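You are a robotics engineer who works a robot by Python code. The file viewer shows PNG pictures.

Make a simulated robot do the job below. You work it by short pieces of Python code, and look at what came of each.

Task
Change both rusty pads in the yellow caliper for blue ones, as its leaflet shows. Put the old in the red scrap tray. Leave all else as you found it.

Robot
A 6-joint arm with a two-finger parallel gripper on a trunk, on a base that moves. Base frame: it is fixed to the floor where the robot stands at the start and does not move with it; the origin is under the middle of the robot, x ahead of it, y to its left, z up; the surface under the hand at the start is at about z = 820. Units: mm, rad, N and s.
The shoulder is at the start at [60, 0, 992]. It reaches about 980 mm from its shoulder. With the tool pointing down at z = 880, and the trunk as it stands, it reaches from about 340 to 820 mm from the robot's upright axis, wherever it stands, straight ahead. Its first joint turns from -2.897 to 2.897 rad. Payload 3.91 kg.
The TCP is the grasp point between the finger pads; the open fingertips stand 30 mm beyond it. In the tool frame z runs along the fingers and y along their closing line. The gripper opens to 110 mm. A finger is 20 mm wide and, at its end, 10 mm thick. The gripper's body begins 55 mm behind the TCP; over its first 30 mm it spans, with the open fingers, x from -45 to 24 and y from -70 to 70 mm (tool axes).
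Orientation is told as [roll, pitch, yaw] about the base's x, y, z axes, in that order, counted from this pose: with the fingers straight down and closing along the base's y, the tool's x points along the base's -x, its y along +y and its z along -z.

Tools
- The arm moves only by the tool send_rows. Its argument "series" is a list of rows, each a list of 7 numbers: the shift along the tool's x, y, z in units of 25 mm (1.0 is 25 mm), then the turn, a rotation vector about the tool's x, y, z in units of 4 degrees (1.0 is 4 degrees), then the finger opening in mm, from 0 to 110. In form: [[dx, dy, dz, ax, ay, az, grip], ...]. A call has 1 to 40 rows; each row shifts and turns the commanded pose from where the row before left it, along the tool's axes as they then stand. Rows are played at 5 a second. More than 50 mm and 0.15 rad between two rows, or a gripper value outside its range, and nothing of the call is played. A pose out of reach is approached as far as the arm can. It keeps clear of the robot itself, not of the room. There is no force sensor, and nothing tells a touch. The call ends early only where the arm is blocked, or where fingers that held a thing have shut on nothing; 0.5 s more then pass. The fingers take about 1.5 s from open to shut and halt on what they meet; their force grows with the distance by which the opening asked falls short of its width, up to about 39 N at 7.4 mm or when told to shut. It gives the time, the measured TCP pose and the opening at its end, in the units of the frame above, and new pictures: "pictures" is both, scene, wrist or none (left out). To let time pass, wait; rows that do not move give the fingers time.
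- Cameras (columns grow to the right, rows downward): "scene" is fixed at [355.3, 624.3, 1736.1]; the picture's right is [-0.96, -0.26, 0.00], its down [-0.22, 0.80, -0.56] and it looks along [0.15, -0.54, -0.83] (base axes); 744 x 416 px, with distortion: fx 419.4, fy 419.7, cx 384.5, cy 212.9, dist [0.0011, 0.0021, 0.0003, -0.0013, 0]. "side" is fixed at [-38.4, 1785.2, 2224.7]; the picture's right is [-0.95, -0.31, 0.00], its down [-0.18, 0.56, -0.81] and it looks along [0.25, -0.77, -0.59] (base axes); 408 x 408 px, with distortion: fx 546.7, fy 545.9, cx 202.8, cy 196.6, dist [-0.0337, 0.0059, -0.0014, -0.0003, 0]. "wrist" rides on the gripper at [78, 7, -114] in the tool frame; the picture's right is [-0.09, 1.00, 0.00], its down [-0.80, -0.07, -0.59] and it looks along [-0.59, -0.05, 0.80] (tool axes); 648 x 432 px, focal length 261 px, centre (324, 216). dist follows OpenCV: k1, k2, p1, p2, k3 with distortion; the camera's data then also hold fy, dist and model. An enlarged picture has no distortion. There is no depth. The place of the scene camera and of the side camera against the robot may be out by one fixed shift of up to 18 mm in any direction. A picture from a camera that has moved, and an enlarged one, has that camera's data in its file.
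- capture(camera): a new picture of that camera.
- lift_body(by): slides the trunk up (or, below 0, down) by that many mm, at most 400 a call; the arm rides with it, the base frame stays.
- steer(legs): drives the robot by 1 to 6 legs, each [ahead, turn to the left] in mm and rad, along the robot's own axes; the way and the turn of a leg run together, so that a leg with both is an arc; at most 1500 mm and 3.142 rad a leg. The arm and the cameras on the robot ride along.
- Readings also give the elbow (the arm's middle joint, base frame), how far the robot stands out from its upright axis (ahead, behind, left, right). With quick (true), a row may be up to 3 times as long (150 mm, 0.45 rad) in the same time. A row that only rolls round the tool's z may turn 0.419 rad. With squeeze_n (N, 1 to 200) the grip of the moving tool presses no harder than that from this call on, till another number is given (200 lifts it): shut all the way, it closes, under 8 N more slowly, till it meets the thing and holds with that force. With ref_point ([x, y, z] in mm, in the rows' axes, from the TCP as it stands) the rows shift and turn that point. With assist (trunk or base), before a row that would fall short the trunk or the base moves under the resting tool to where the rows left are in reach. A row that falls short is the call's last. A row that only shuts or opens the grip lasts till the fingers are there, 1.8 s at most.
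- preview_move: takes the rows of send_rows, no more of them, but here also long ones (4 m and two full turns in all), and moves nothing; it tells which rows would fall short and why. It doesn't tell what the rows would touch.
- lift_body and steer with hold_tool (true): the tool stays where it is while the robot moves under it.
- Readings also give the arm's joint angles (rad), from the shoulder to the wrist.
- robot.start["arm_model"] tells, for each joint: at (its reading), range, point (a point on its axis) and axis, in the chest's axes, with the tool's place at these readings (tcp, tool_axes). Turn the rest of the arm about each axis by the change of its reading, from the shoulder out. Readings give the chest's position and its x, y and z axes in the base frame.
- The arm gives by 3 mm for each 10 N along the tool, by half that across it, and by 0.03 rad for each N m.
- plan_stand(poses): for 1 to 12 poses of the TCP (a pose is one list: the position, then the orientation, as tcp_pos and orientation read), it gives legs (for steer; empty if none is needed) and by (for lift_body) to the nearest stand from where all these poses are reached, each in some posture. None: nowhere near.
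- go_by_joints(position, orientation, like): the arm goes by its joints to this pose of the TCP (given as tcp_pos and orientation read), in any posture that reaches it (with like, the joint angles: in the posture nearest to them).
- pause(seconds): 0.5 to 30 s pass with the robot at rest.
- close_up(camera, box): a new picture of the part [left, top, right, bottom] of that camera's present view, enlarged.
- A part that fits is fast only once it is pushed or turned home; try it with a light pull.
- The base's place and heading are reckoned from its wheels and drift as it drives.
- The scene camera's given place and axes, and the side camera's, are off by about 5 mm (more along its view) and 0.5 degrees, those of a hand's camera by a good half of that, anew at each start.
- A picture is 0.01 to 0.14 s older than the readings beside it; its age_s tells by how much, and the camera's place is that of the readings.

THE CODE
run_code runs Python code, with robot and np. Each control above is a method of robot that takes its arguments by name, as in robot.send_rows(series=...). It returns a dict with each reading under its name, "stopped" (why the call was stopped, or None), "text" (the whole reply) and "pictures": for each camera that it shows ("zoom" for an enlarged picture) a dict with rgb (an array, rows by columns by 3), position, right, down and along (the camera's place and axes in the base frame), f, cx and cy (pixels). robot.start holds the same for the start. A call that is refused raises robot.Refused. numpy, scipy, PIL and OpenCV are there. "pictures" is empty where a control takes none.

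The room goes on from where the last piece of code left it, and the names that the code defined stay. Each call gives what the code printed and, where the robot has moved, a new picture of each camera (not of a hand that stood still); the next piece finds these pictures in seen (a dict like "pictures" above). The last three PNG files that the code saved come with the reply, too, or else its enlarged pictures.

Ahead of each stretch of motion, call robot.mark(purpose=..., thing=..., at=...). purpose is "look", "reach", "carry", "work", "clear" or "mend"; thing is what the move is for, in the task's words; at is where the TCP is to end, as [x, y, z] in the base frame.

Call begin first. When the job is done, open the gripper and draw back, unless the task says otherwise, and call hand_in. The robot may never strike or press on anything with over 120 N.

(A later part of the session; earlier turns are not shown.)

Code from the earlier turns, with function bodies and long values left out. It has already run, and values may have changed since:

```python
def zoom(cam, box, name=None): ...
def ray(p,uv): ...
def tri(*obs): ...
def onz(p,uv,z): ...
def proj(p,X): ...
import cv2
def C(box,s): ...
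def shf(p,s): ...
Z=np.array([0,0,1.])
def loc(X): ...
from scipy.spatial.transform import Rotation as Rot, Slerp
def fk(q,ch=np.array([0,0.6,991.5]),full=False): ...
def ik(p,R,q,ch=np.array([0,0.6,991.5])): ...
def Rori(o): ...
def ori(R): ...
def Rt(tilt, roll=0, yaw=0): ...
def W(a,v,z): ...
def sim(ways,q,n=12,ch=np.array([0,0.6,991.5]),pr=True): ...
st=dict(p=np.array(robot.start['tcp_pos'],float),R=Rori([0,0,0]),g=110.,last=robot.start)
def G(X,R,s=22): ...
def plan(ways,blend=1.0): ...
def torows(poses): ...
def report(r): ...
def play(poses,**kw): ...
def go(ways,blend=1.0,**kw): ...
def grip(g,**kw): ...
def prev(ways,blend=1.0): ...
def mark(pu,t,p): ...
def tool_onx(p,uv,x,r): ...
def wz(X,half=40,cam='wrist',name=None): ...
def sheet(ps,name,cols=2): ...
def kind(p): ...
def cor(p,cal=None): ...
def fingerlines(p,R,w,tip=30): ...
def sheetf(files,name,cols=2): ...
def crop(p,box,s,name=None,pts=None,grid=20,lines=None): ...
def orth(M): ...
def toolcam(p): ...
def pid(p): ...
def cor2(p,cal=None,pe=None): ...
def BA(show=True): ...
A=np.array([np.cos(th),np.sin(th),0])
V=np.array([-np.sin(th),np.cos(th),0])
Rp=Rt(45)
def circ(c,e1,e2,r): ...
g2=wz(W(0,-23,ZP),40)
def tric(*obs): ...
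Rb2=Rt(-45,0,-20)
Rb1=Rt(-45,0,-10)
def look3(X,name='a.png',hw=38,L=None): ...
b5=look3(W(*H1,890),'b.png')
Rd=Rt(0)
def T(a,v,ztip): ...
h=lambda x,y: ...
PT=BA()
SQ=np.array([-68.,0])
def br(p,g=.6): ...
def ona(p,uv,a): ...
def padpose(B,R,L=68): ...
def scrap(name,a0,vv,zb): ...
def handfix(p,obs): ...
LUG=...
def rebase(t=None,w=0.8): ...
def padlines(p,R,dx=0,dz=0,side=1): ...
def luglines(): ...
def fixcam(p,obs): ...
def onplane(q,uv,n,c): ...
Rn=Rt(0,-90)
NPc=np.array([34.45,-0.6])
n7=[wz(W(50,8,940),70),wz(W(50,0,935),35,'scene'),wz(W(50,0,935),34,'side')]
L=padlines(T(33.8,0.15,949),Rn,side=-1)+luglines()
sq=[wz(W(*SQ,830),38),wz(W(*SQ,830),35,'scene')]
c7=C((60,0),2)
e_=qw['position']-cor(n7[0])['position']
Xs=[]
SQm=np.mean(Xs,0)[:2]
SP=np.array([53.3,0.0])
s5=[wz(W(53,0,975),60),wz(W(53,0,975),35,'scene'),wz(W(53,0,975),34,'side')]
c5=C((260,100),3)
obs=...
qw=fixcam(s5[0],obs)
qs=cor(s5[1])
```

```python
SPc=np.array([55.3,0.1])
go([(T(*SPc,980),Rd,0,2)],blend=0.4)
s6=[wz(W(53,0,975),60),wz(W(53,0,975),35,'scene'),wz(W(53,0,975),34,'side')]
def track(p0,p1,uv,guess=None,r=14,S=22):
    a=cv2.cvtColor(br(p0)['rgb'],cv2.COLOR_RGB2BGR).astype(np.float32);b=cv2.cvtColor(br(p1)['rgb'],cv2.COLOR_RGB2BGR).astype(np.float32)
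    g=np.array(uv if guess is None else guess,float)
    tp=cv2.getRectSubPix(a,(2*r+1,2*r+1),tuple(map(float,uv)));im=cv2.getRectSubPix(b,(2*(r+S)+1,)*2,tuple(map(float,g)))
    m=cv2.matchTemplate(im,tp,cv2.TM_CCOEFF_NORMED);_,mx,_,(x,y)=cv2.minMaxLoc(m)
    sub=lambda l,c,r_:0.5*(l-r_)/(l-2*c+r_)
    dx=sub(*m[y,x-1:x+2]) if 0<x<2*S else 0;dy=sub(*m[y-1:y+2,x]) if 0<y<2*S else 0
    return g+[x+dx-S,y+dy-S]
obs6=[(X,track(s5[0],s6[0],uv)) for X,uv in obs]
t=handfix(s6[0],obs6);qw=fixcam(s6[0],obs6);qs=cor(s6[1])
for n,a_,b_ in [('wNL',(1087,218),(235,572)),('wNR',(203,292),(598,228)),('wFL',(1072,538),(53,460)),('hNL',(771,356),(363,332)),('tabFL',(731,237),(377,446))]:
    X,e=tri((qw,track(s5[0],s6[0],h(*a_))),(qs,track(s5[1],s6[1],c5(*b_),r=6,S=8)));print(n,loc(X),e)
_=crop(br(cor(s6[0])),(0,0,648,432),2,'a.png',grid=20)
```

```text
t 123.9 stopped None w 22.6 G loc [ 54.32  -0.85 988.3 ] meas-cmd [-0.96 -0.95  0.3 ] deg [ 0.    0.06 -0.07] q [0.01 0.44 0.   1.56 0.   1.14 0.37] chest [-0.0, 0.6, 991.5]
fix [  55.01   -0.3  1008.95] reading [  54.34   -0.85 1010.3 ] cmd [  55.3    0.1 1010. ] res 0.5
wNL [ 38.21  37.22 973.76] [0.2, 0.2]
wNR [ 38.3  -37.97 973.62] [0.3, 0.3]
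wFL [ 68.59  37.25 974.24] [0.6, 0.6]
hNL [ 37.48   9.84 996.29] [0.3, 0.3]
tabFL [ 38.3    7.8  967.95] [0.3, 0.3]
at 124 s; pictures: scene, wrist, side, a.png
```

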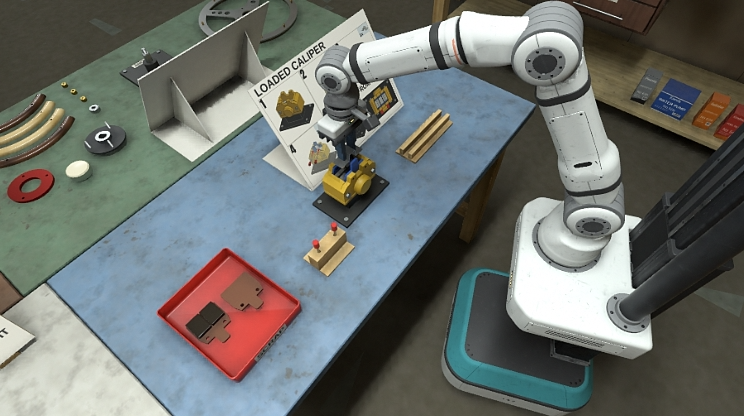

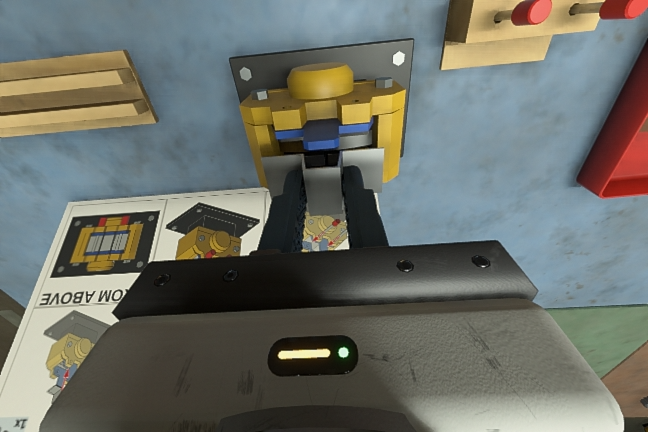

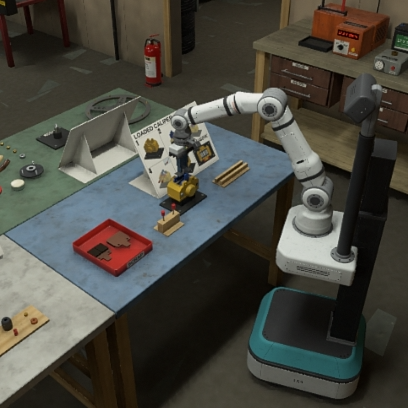

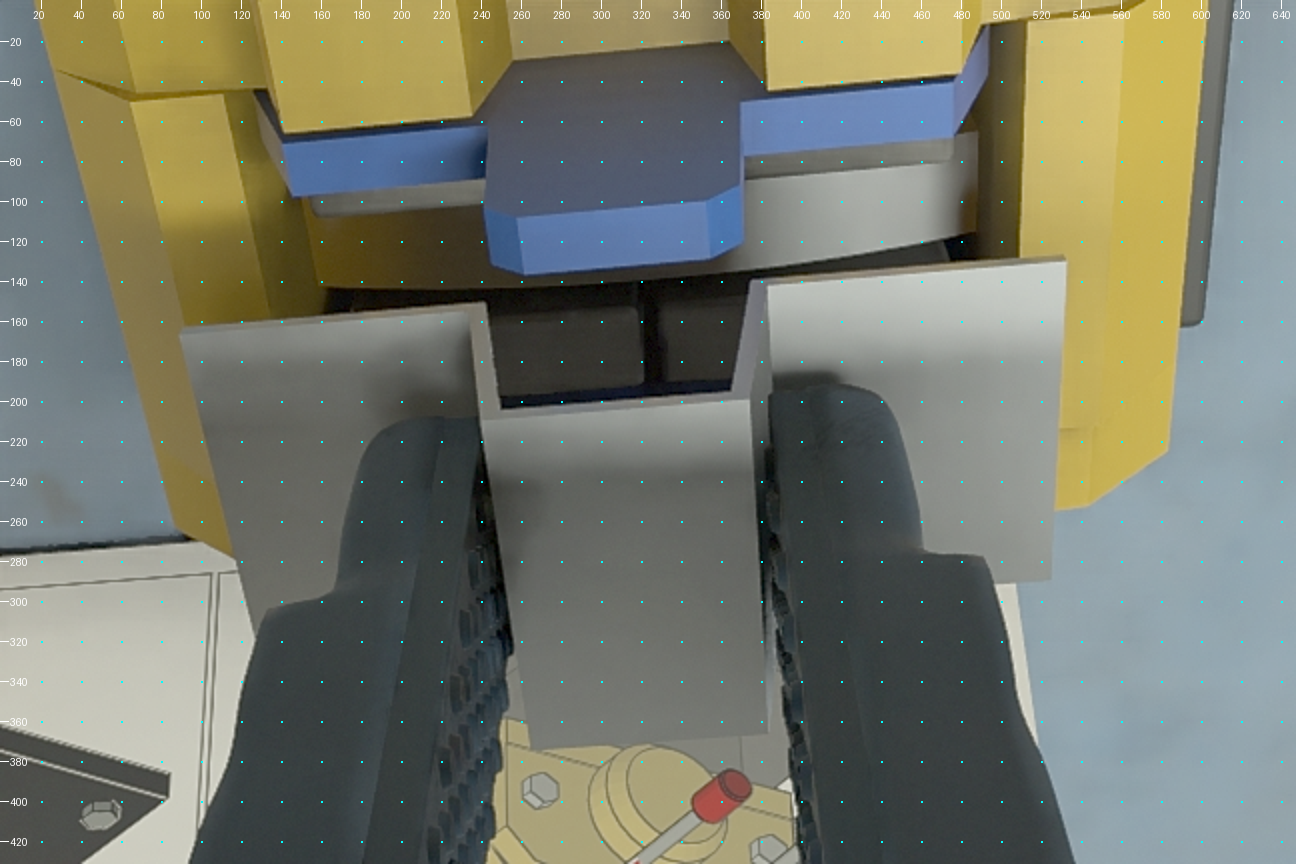

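```python
go([(T(*SPc,968),Rd,0,3),(T(*SPc,945),Rd,0,5),(T(*SPc,931.2),Rd,0,4)])
s7=[wz(W(53,0,935),60),wz(W(53,0,935),35,'scene'),wz(W(53,0,935),34,'side')]
sprL=[[W(a,v,z) for v,z in [(-37.4,926),(-12.6,926),(-10,947.3),(10,947.3),(12.6,926),(37.4,926)]] for a in (38,69)]
_=crop(br(cor(s7[0])),(0,0,648,432),2,'a.png',grid=0,lines=sprL+luglines())
sheet([crop(br(cor(s7[1]),.8),(260,80,500,330),3,lines=sprL),crop(br(cor(s7[2]),.8),(130,120,280,270),5,lines=sprL)],'b.png')
pp=[wz(W(-16,170,900),35,'scene'),wz(W(-16,170,900),34,'side')];sheet([crop(pp[0],(250,100,490,320),3),crop(pp[1],(130,130,270,270),5)],'c.png')
```

```text
t 127.1 stopped None w 23.0 G loc [ 54.95  -0.23 941.9 ] meas-cmd [-0.33 -0.38  2.7 ] deg [ 0.11  0.06 -0.07] q [0.01 0.49 0.   1.62 0.   1.03 0.37] chest [-0.2, 0.5, 991.5]
at 127 s; pictures: scene, wrist, side, a.png, b.png, c.png
```

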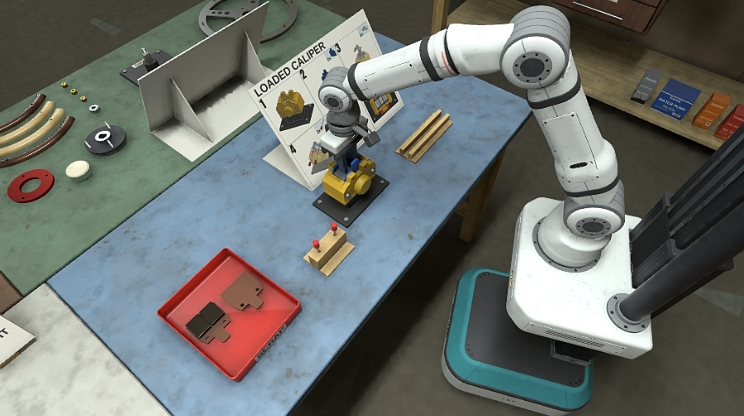

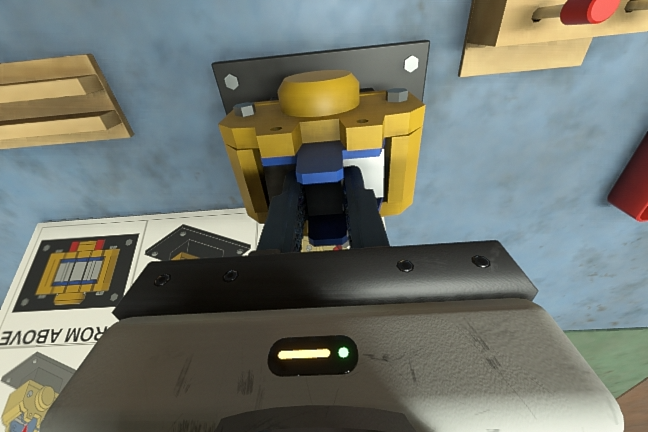

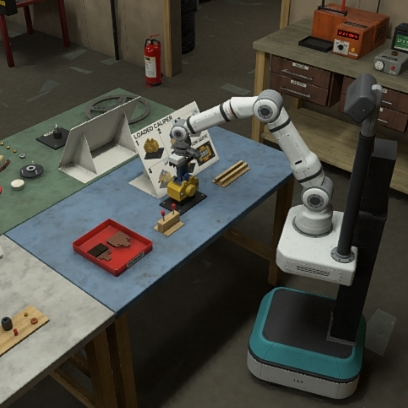

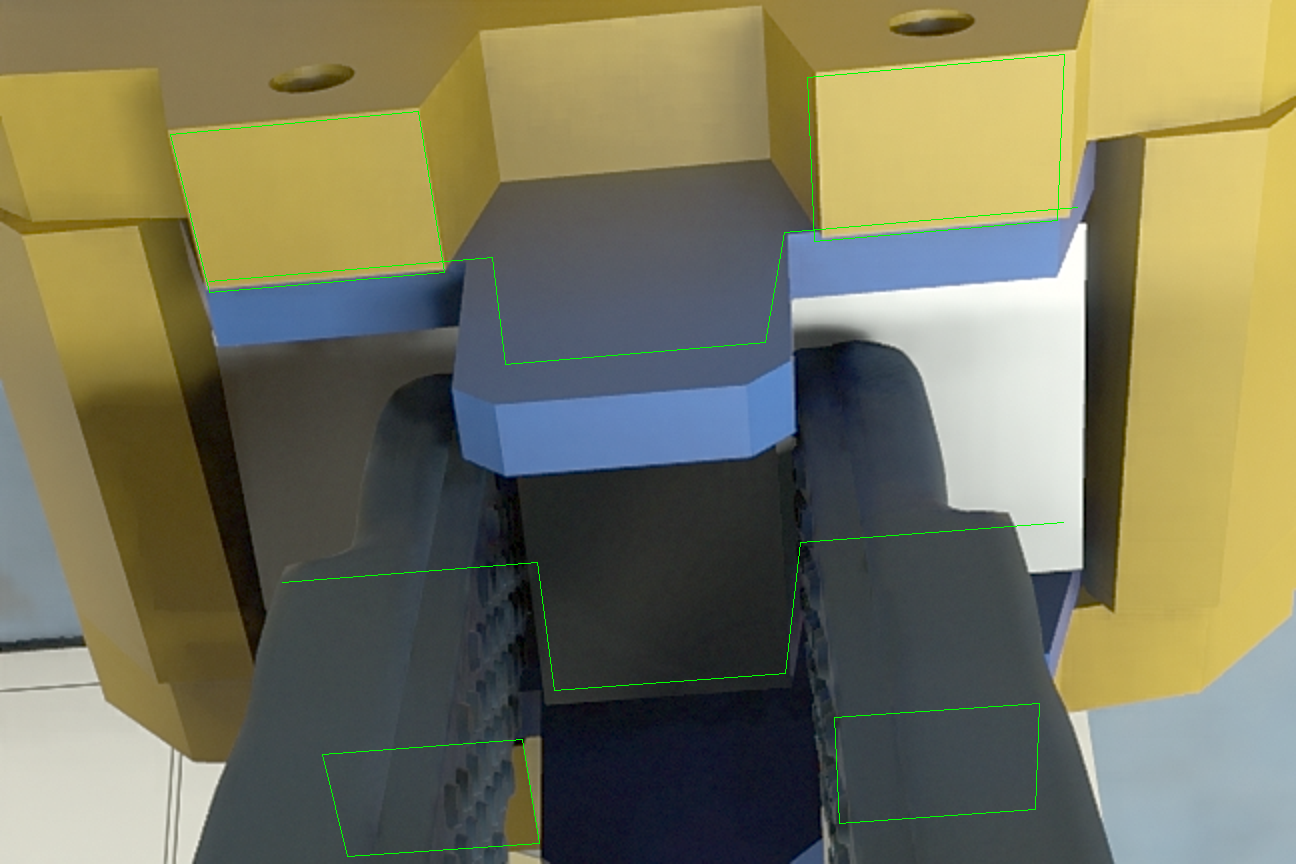

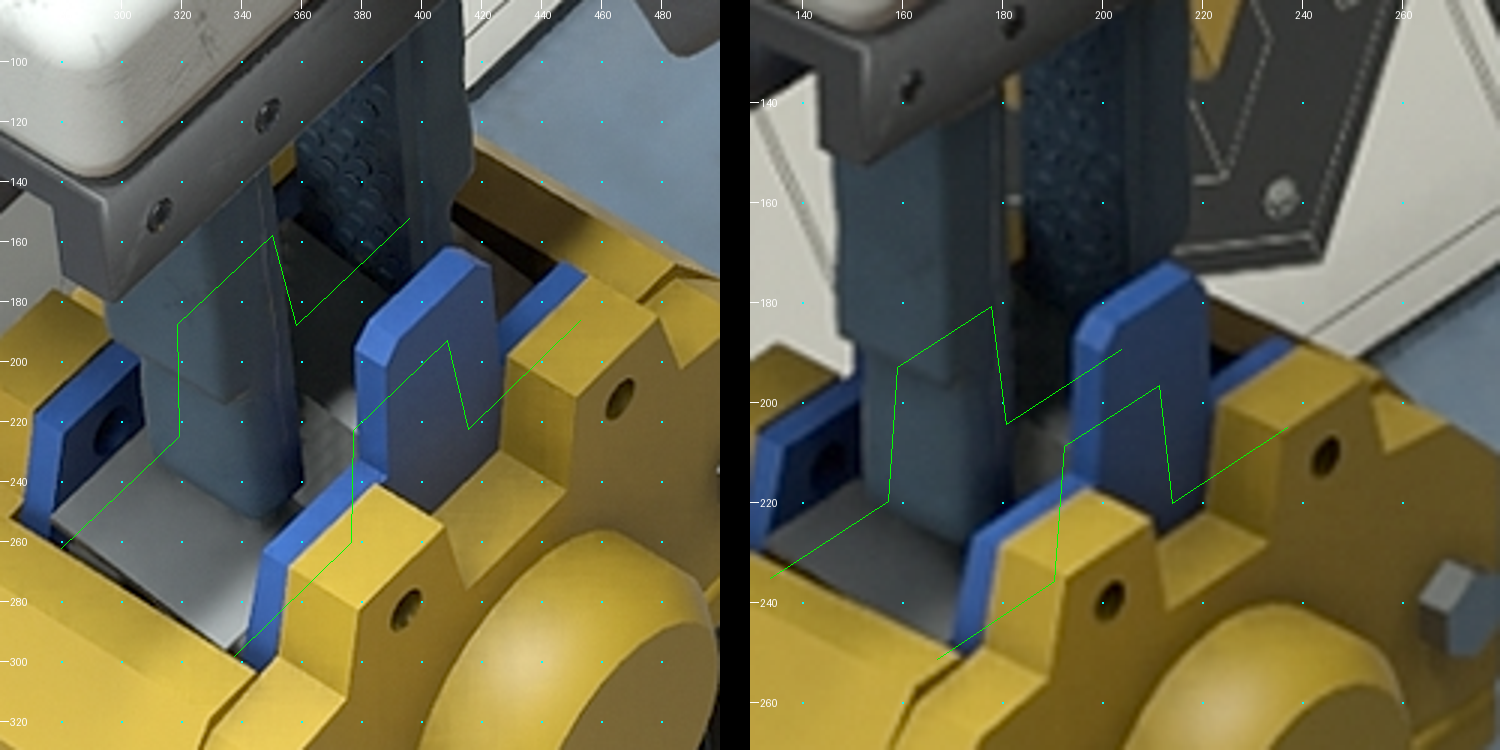

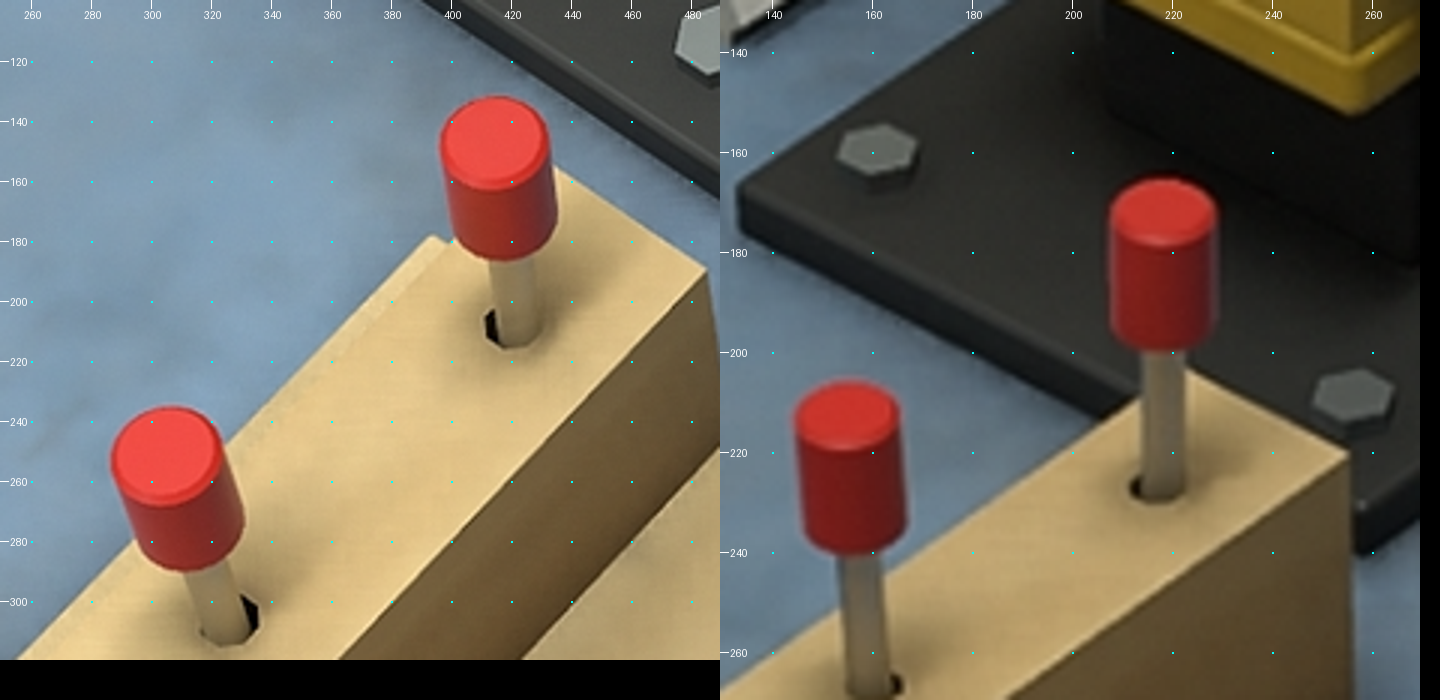

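```python
mark('clear','pad spring',st['p'])
grip(34)
s8=[wz(W(53,0,935),60),wz(W(53,0,935),35,'scene'),wz(W(53,0,935),34,'side')]
_=crop(br(cor(s8[0])),(0,0,648,432),2,'a.png',grid=0,lines=sprL+luglines())
sheet([crop(br(cor(s8[1]),.7),(260,80,500,330),3,lines=sprL),crop(br(cor(s8[2]),.7),(130,120,280,270),5,lines=sprL)],'b.png')
```

```text
t 127.8 stopped None w 34.3 G loc [ 53.77  -0.36 938.9 ] meas-cmd [-1.46 -0.51 -0.3 ] deg [ 0.11  0.17 -0.07] q [0.01 0.49 0.   1.63 0.   1.02 0.37] chest [-0.0, 0.6, 991.5]
at 128 s; pictures: scene, wrist, side, a.png, b.png
```

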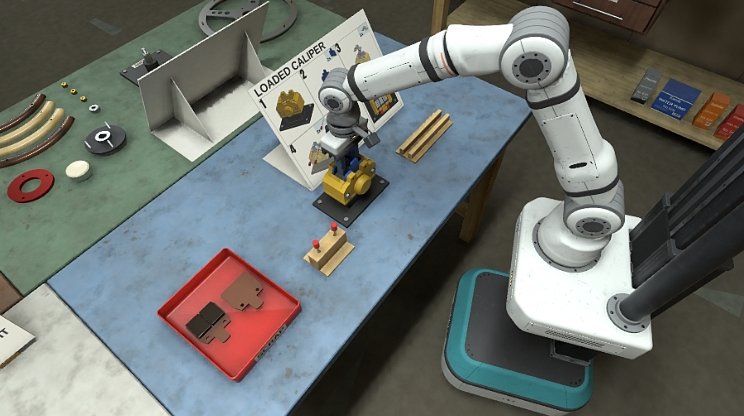

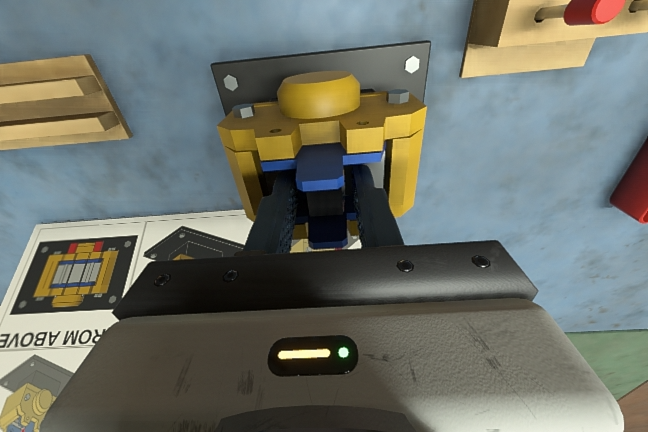

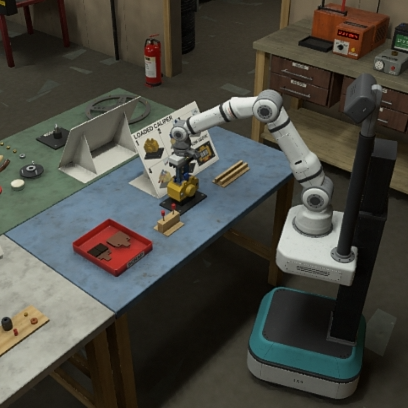

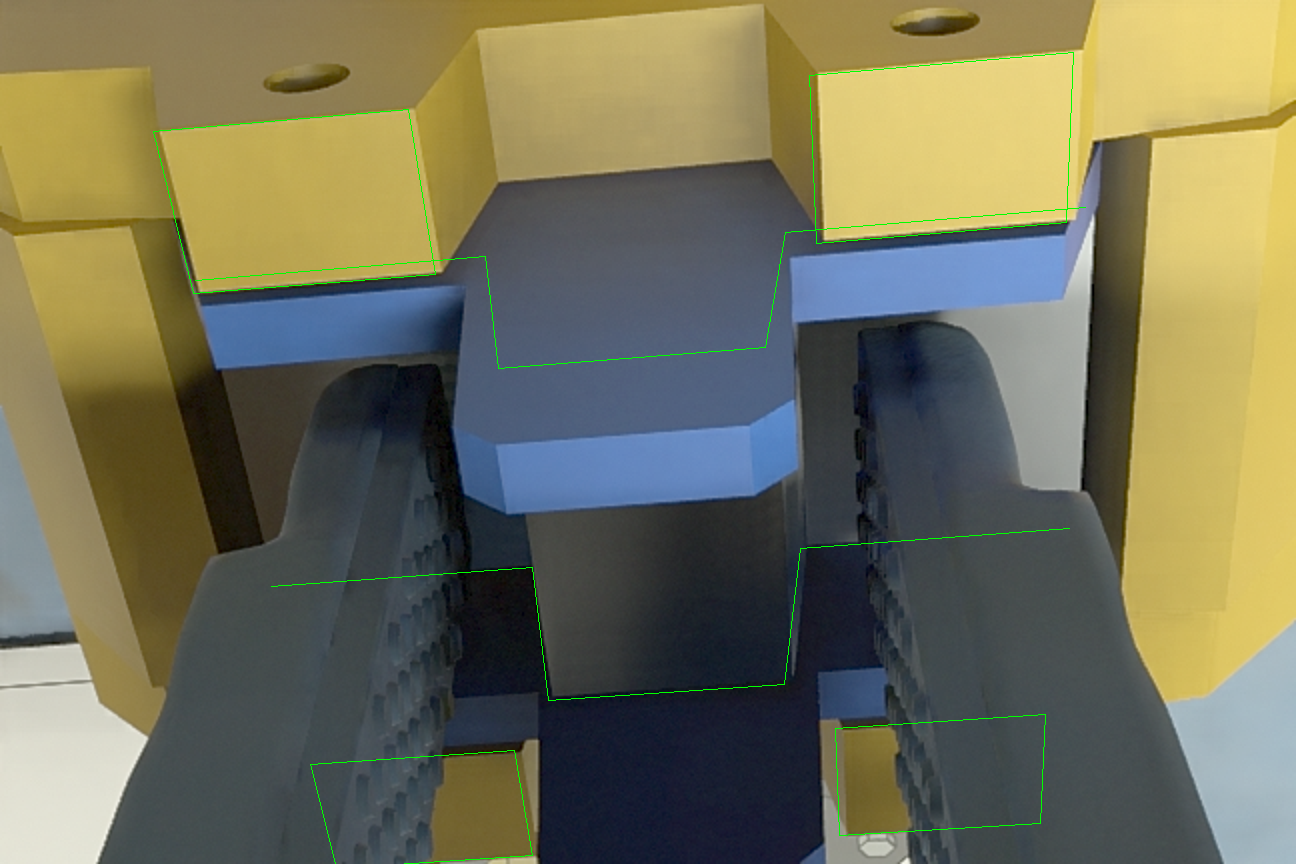

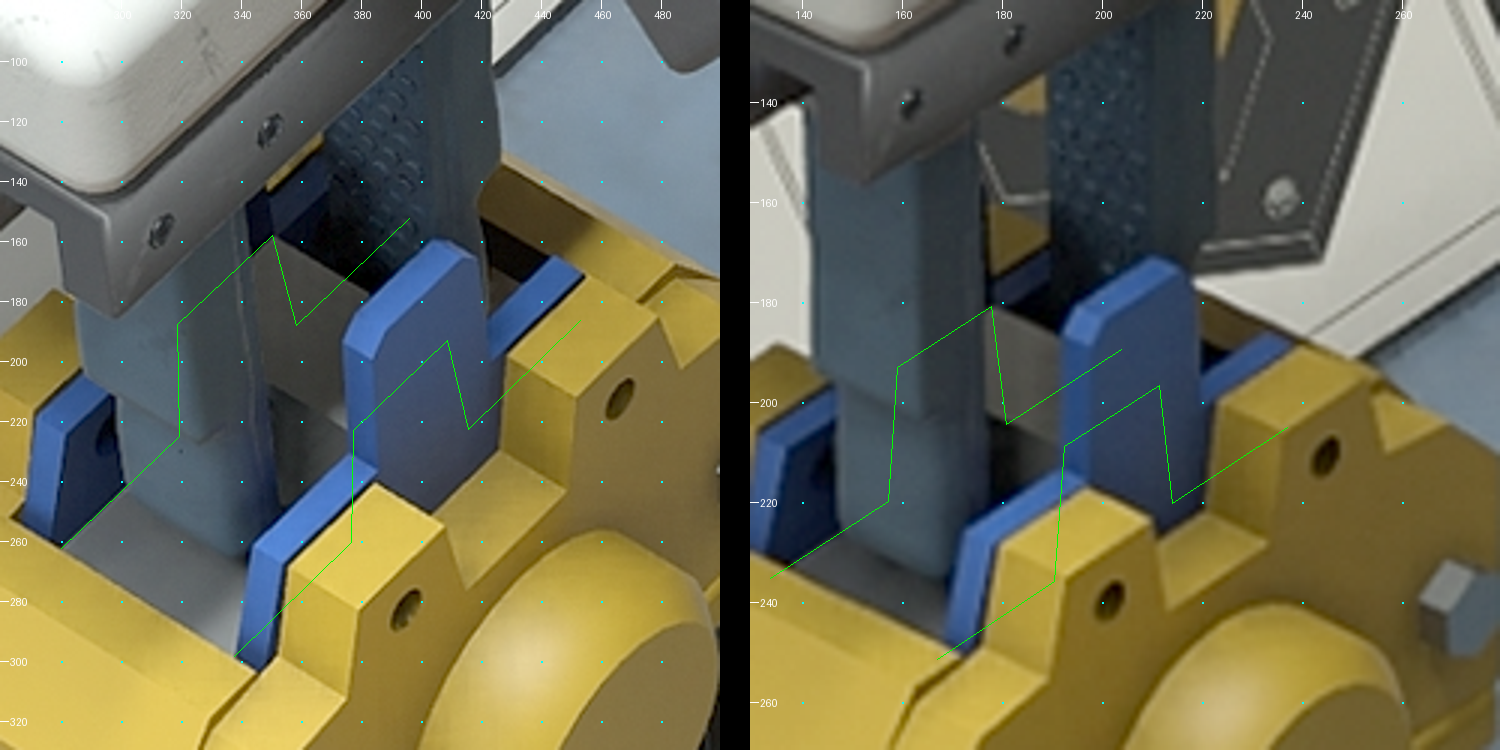

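```python
def pingrip(H,uvs,uvd,Rb):
    top=onplane(cor(pp[0]),uvs,Z,916.1);X,e=tric((pp[0],uvs),(pp[1],uvd));d=top[:2]-H;n=np.linalg.norm(d)
    lean=d/n*(n-0.75)/47.7;ax=-(Z+lean[0]*A+lean[1]*V);ax/=np.linalg.norm(ax)
    print(top,X,e,'lean deg',np.degrees(lean))
    return W(*top),ax,Rot.from_rotvec(np.cross(-Z,ax)).as_matrix()@Rb
H1=loc(PT['h1'])[:2];H2=loc(PT['h2'])[:2]
top1,ax1,Rg1=pingrip(H1,(414.5,146.5),(218.1,171.5),Rb1)
top2,ax2,Rg2=pingrip(H2,(304.8,250.5),(154.9,212.1),Rb2)
gp=G(top1+4*ax1,Rg1)
mark('reach','left pad pin',gp)
go([(T(53.5,0,960),Rd,34,12),(T(53.5,3,982),Rd,34,16),(G(top1-34*ax1+4*A,Rg1),Rg1,27,28),(G(top1-10*ax1,Rg1),Rg1,27,12),(gp,Rg1,27,6)],squeeze_n=200)
k1=look3(top1)
def redface(p):
    "end face centre of the pin head in tool axes, on the plane y=0 ray angles"
    pass
for nm,p_,uv in [('at extraction R',g2,(333,226)),('in block L',b5[0],(305,180))]:
    o,d=ray(cor(toolcam(p_)),uv);print(nm,o+d*152)
sp_=wz(W(53,0,935),35,'scene',name='b.png')
```

```text
[-19.32 141.84 916.1 ] [-19.34 141.75 915.99] [0.1, 0.1] lean deg [-2.11 -0.56]
[-16.82 201.19 916.1 ] [-16.73 200.9  915.54] [0.2, 0.2] lean deg [0.02 2.54]
t 131.5 stopped None w 27.0 G loc [-20.02 142.18 913.23] meas-cmd [-0.95  0.28  1.22] deg [-0.01 -0.33 -0.09] q [-0.1   0.87  0.    1.19  0.44  1.69  0.56] chest [0.2, 0.6, 991.5]
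at extraction R [ 4.06  0.24 16.29]
in block L [ 3.66  0.2  16.06]
at 132 s; pictures: scene, wrist, side, a.png, b.png
```

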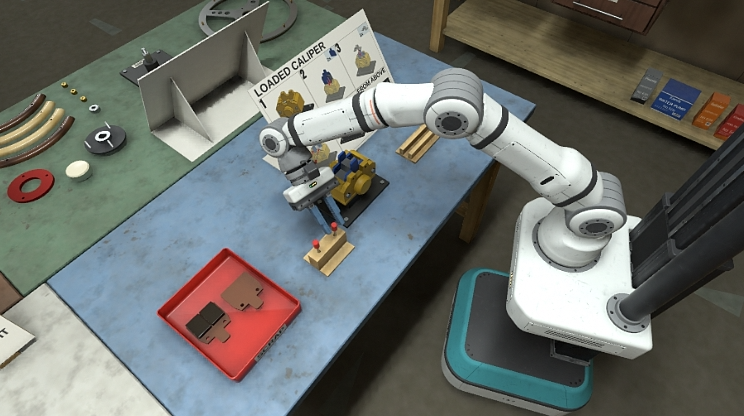

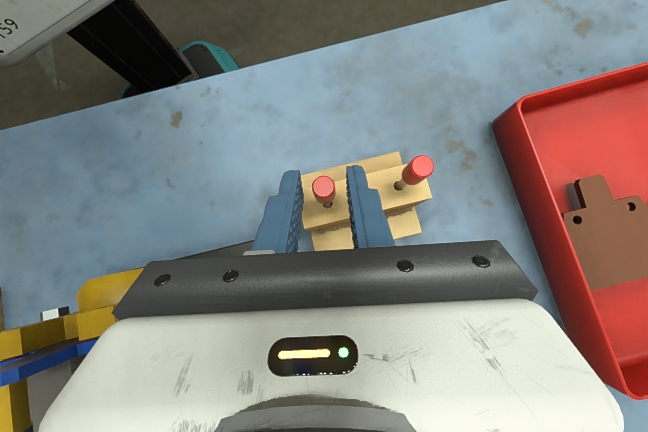

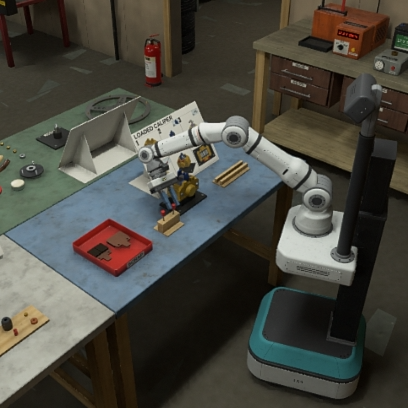

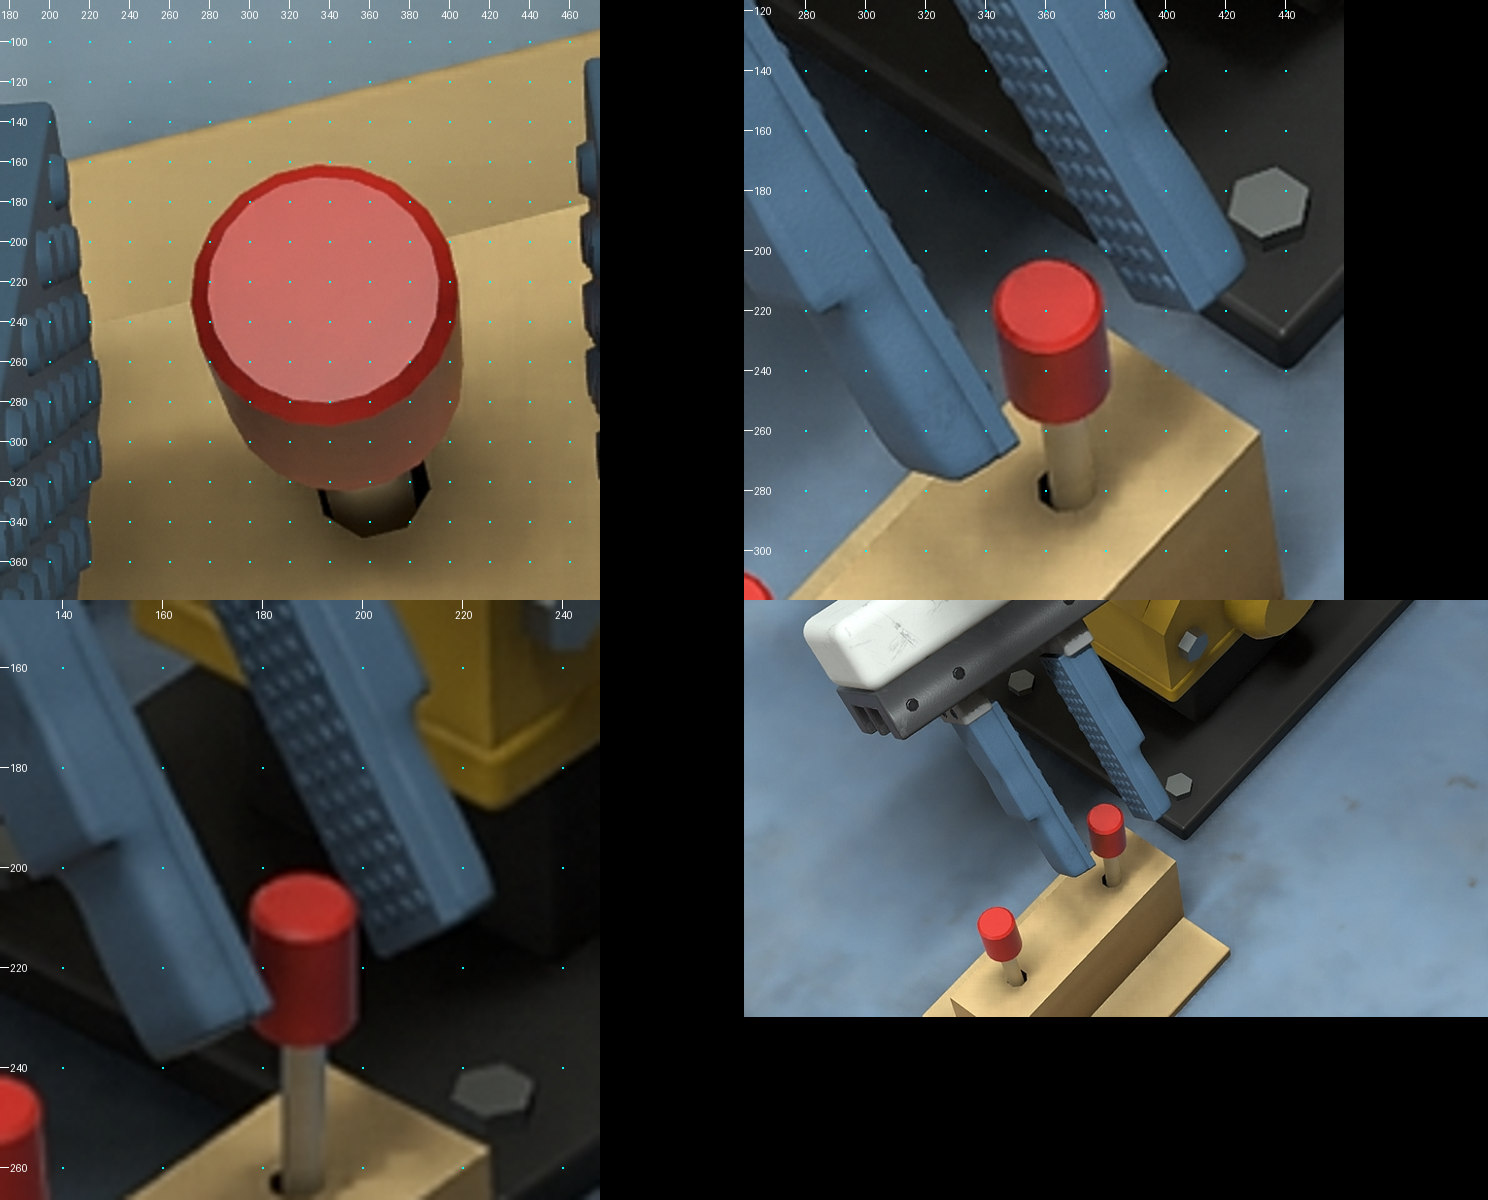

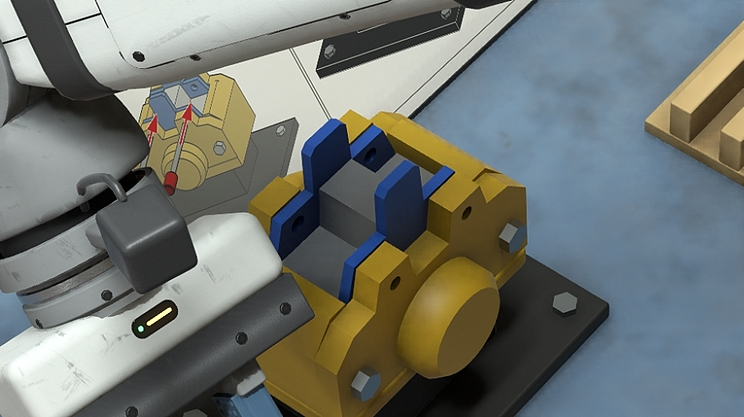

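```python
grip(0)
assert 11<st['last']['width']<14
ZP=936.9;VL=23.17;VR=-22.85
mark('carry','left pad pin',G(W(4,VL,ZP),Rp))
Rv=Rt(25,0,-2)
go([(gp-15*ax1,Rg1,0,6),(gp-45*ax1+0.7*A,Rg1,0,11),(G(W(-21,141,983),Rg1),Rg1,0,16),(G(W(-82,55,978),Rv),Rv,0,25),(G(W(-88,VL,ZP-.5),Rp),Rp,0,20),(G(W(-74.5,VL,ZP-.5),Rp),Rp,0,5)])
k2=look3(W(15,VL,ZP))
k2h=[wz(W(-30,VL,ZP),35,'scene'),wz(W(-30,VL,ZP),34,'side')]
axl=lambda v:[[W(30,v,ZP),W(-85,v,ZP)]]
sheet([crop(cor(k2h[0]),(250,120,490,300),3,lines=axl(VL)),crop(cor(k2h[1]),(120,150,270,260),5,lines=axl(VL))],'b.png')
```

```text
t 132.3 stopped None w 12.2 G loc [-20.21 142.29 913.35] meas-cmd [-1.11  0.43  1.32] deg [-0.08 -0.26 -0.01] q [-0.1   0.87  0.    1.19  0.44  1.69  0.56] chest [0.1, 0.6, 991.5]
t 137.4 stopped None w 12.2 G loc [-73.17  22.88 935.55] meas-cmd [ 1.32 -0.23 -0.86] deg [-0.2  -0.03 -0.04] q [-0.39  0.12  0.    2.44 -1.64  0.52  2.25] chest [-0.0, 0.6, 991.5]
at 137 s; pictures: scene, wrist, side, a.png, b.png
```

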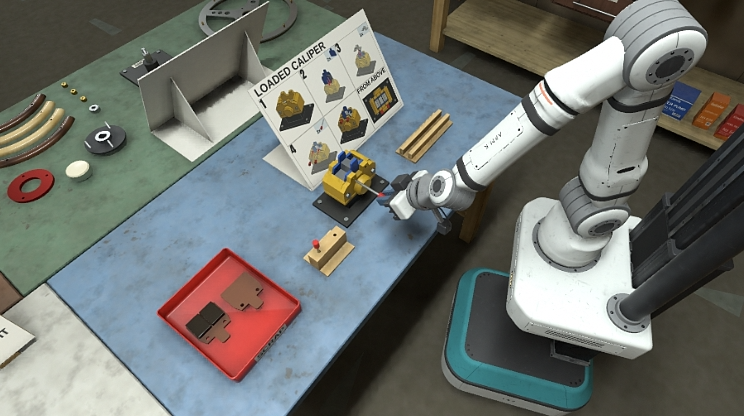

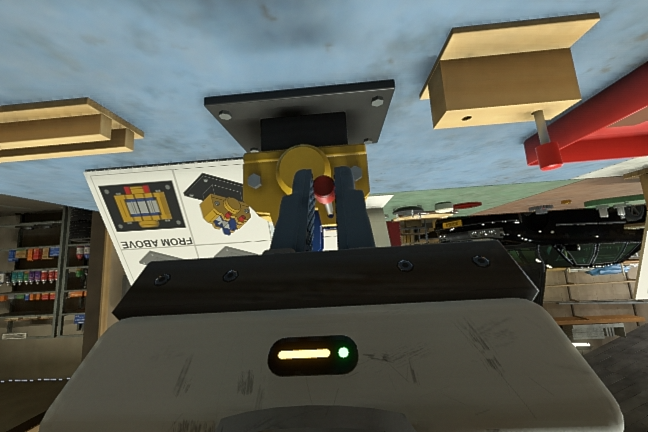

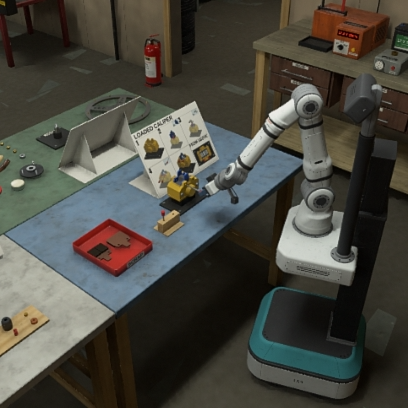

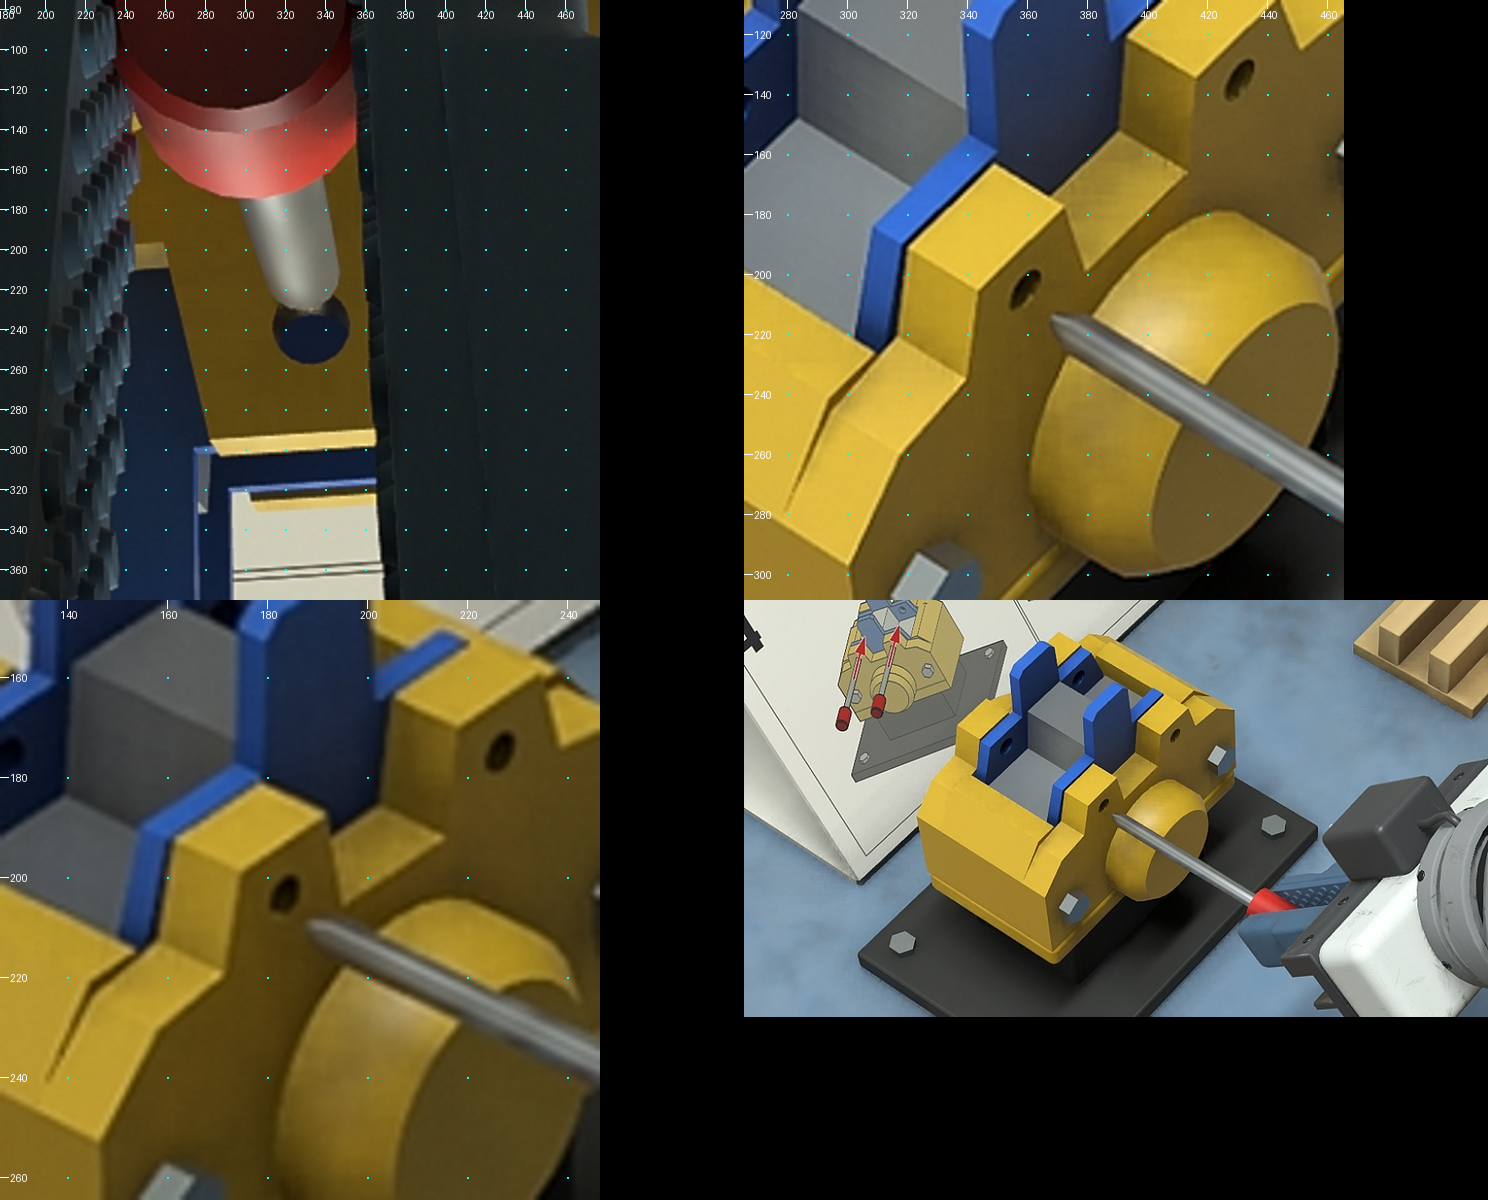

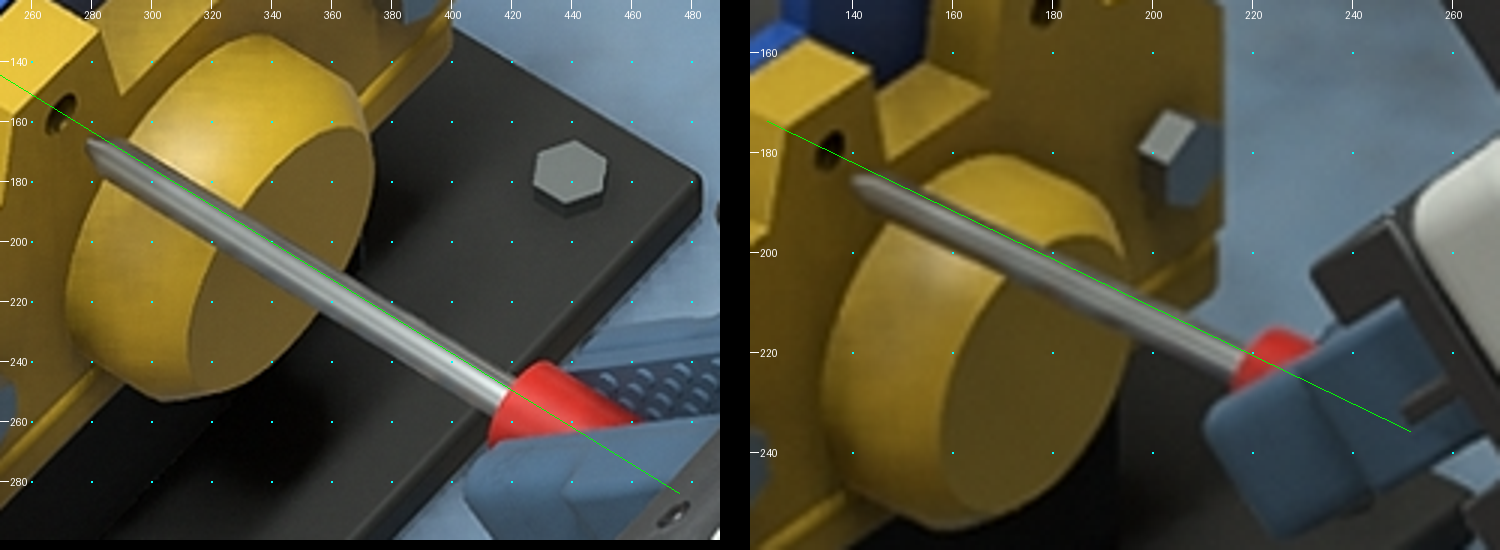

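```python
HL=PT['holeL'];HR=PT['holeR']
def tipmeas(k,hole,hw,tw,ts,td):
    qw=fixcam(k[0],[(hole,hw)]);o,d=ray(qw,tw)
    X,e=tri((qw,tw),(qw,tw),(qw,tw),(cor(k[1]),ts),(cor(k[2]),td));print('tip',loc(X),e,'hole',loc(hole));return X,qw
tip,qw=tipmeas(k2,HL,(332.5,238.5),(329.5,216),(368,215),(188.3,209.5))
ca=C((250,120),3);cb=C((120,150),5)
for xy in [(87,143),(503,397)]: print('scene',onplane(cor(k2h[0]),ca(*xy),V,23.2))
for xy in [(103,179),(488,366)]: print('side',onplane(cor(k2h[1]),cb(*xy),V,23.2))
print('head end',onplane(qw,(292.5,73),A,-78))
_=crop(br(k2[0]),(150,0,450,300),3,'a.png')
```

```text
tip [ 14.3   23.08 933.87] [0.1, 0.1, 0.1, 0.2, 0.2] hole [ 18.59  23.17 936.96]
scene [ 14.49  23.2  933.72]
scene [-56.11  23.2  934.23]
side [ 14.23  23.2  934.16]
side [-54.84  23.2  933.89]
head end [-78.    23.1  934.45]
at 137 s; pictures: a.png
```

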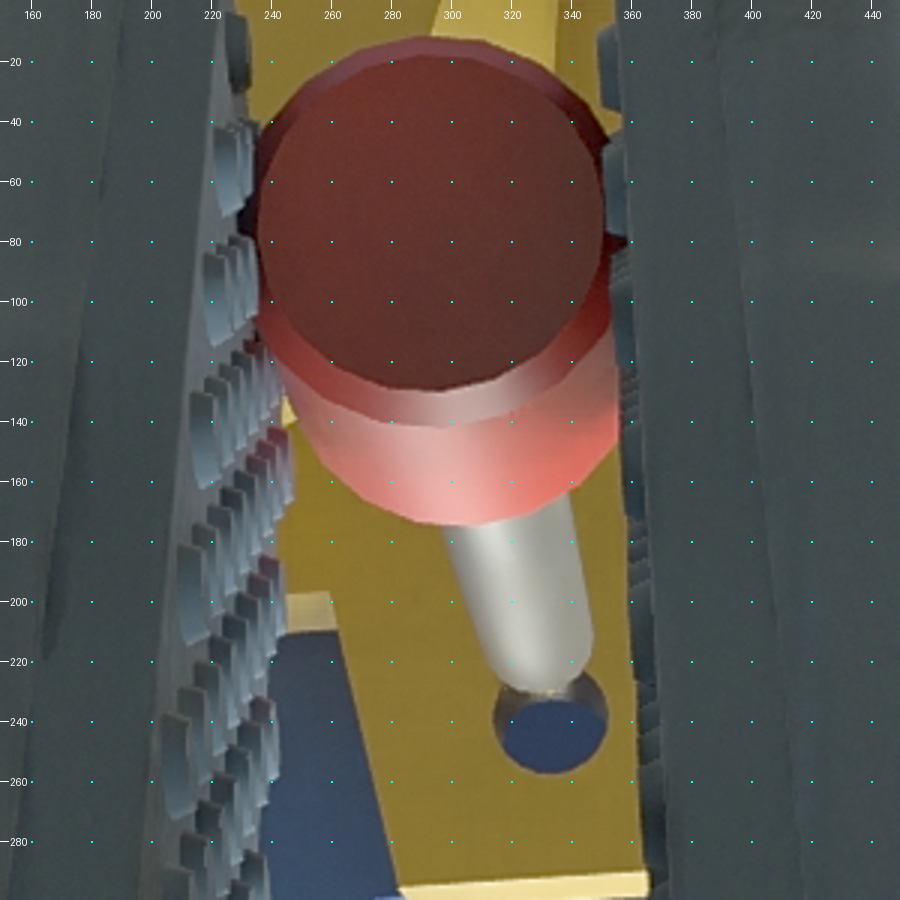

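```python
Ri=Rt(45.3);zi=ZP-.5+2.5;vi=VL+0.05
mark('work','left pad pin',G(W(3.5,vi,zi),Ri))
go([(G(W(-72.3,vi,zi),Ri),Ri,0,3)],blend=0.4)
k3=look3(W(15,VL,ZP),L=axl(VL))
```

```text
t 138.1 stopped None w 12.2 G loc [-71.2   23.35 937.65] meas-cmd [ 1.17  0.18 -1.17] deg [-0.12  0.27 -0.07] q [-0.39  0.12  0.    2.43 -1.63  0.52  2.24] chest [-0.1, 0.5, 991.5]
at 138 s; pictures: scene, wrist, side, a.png
```

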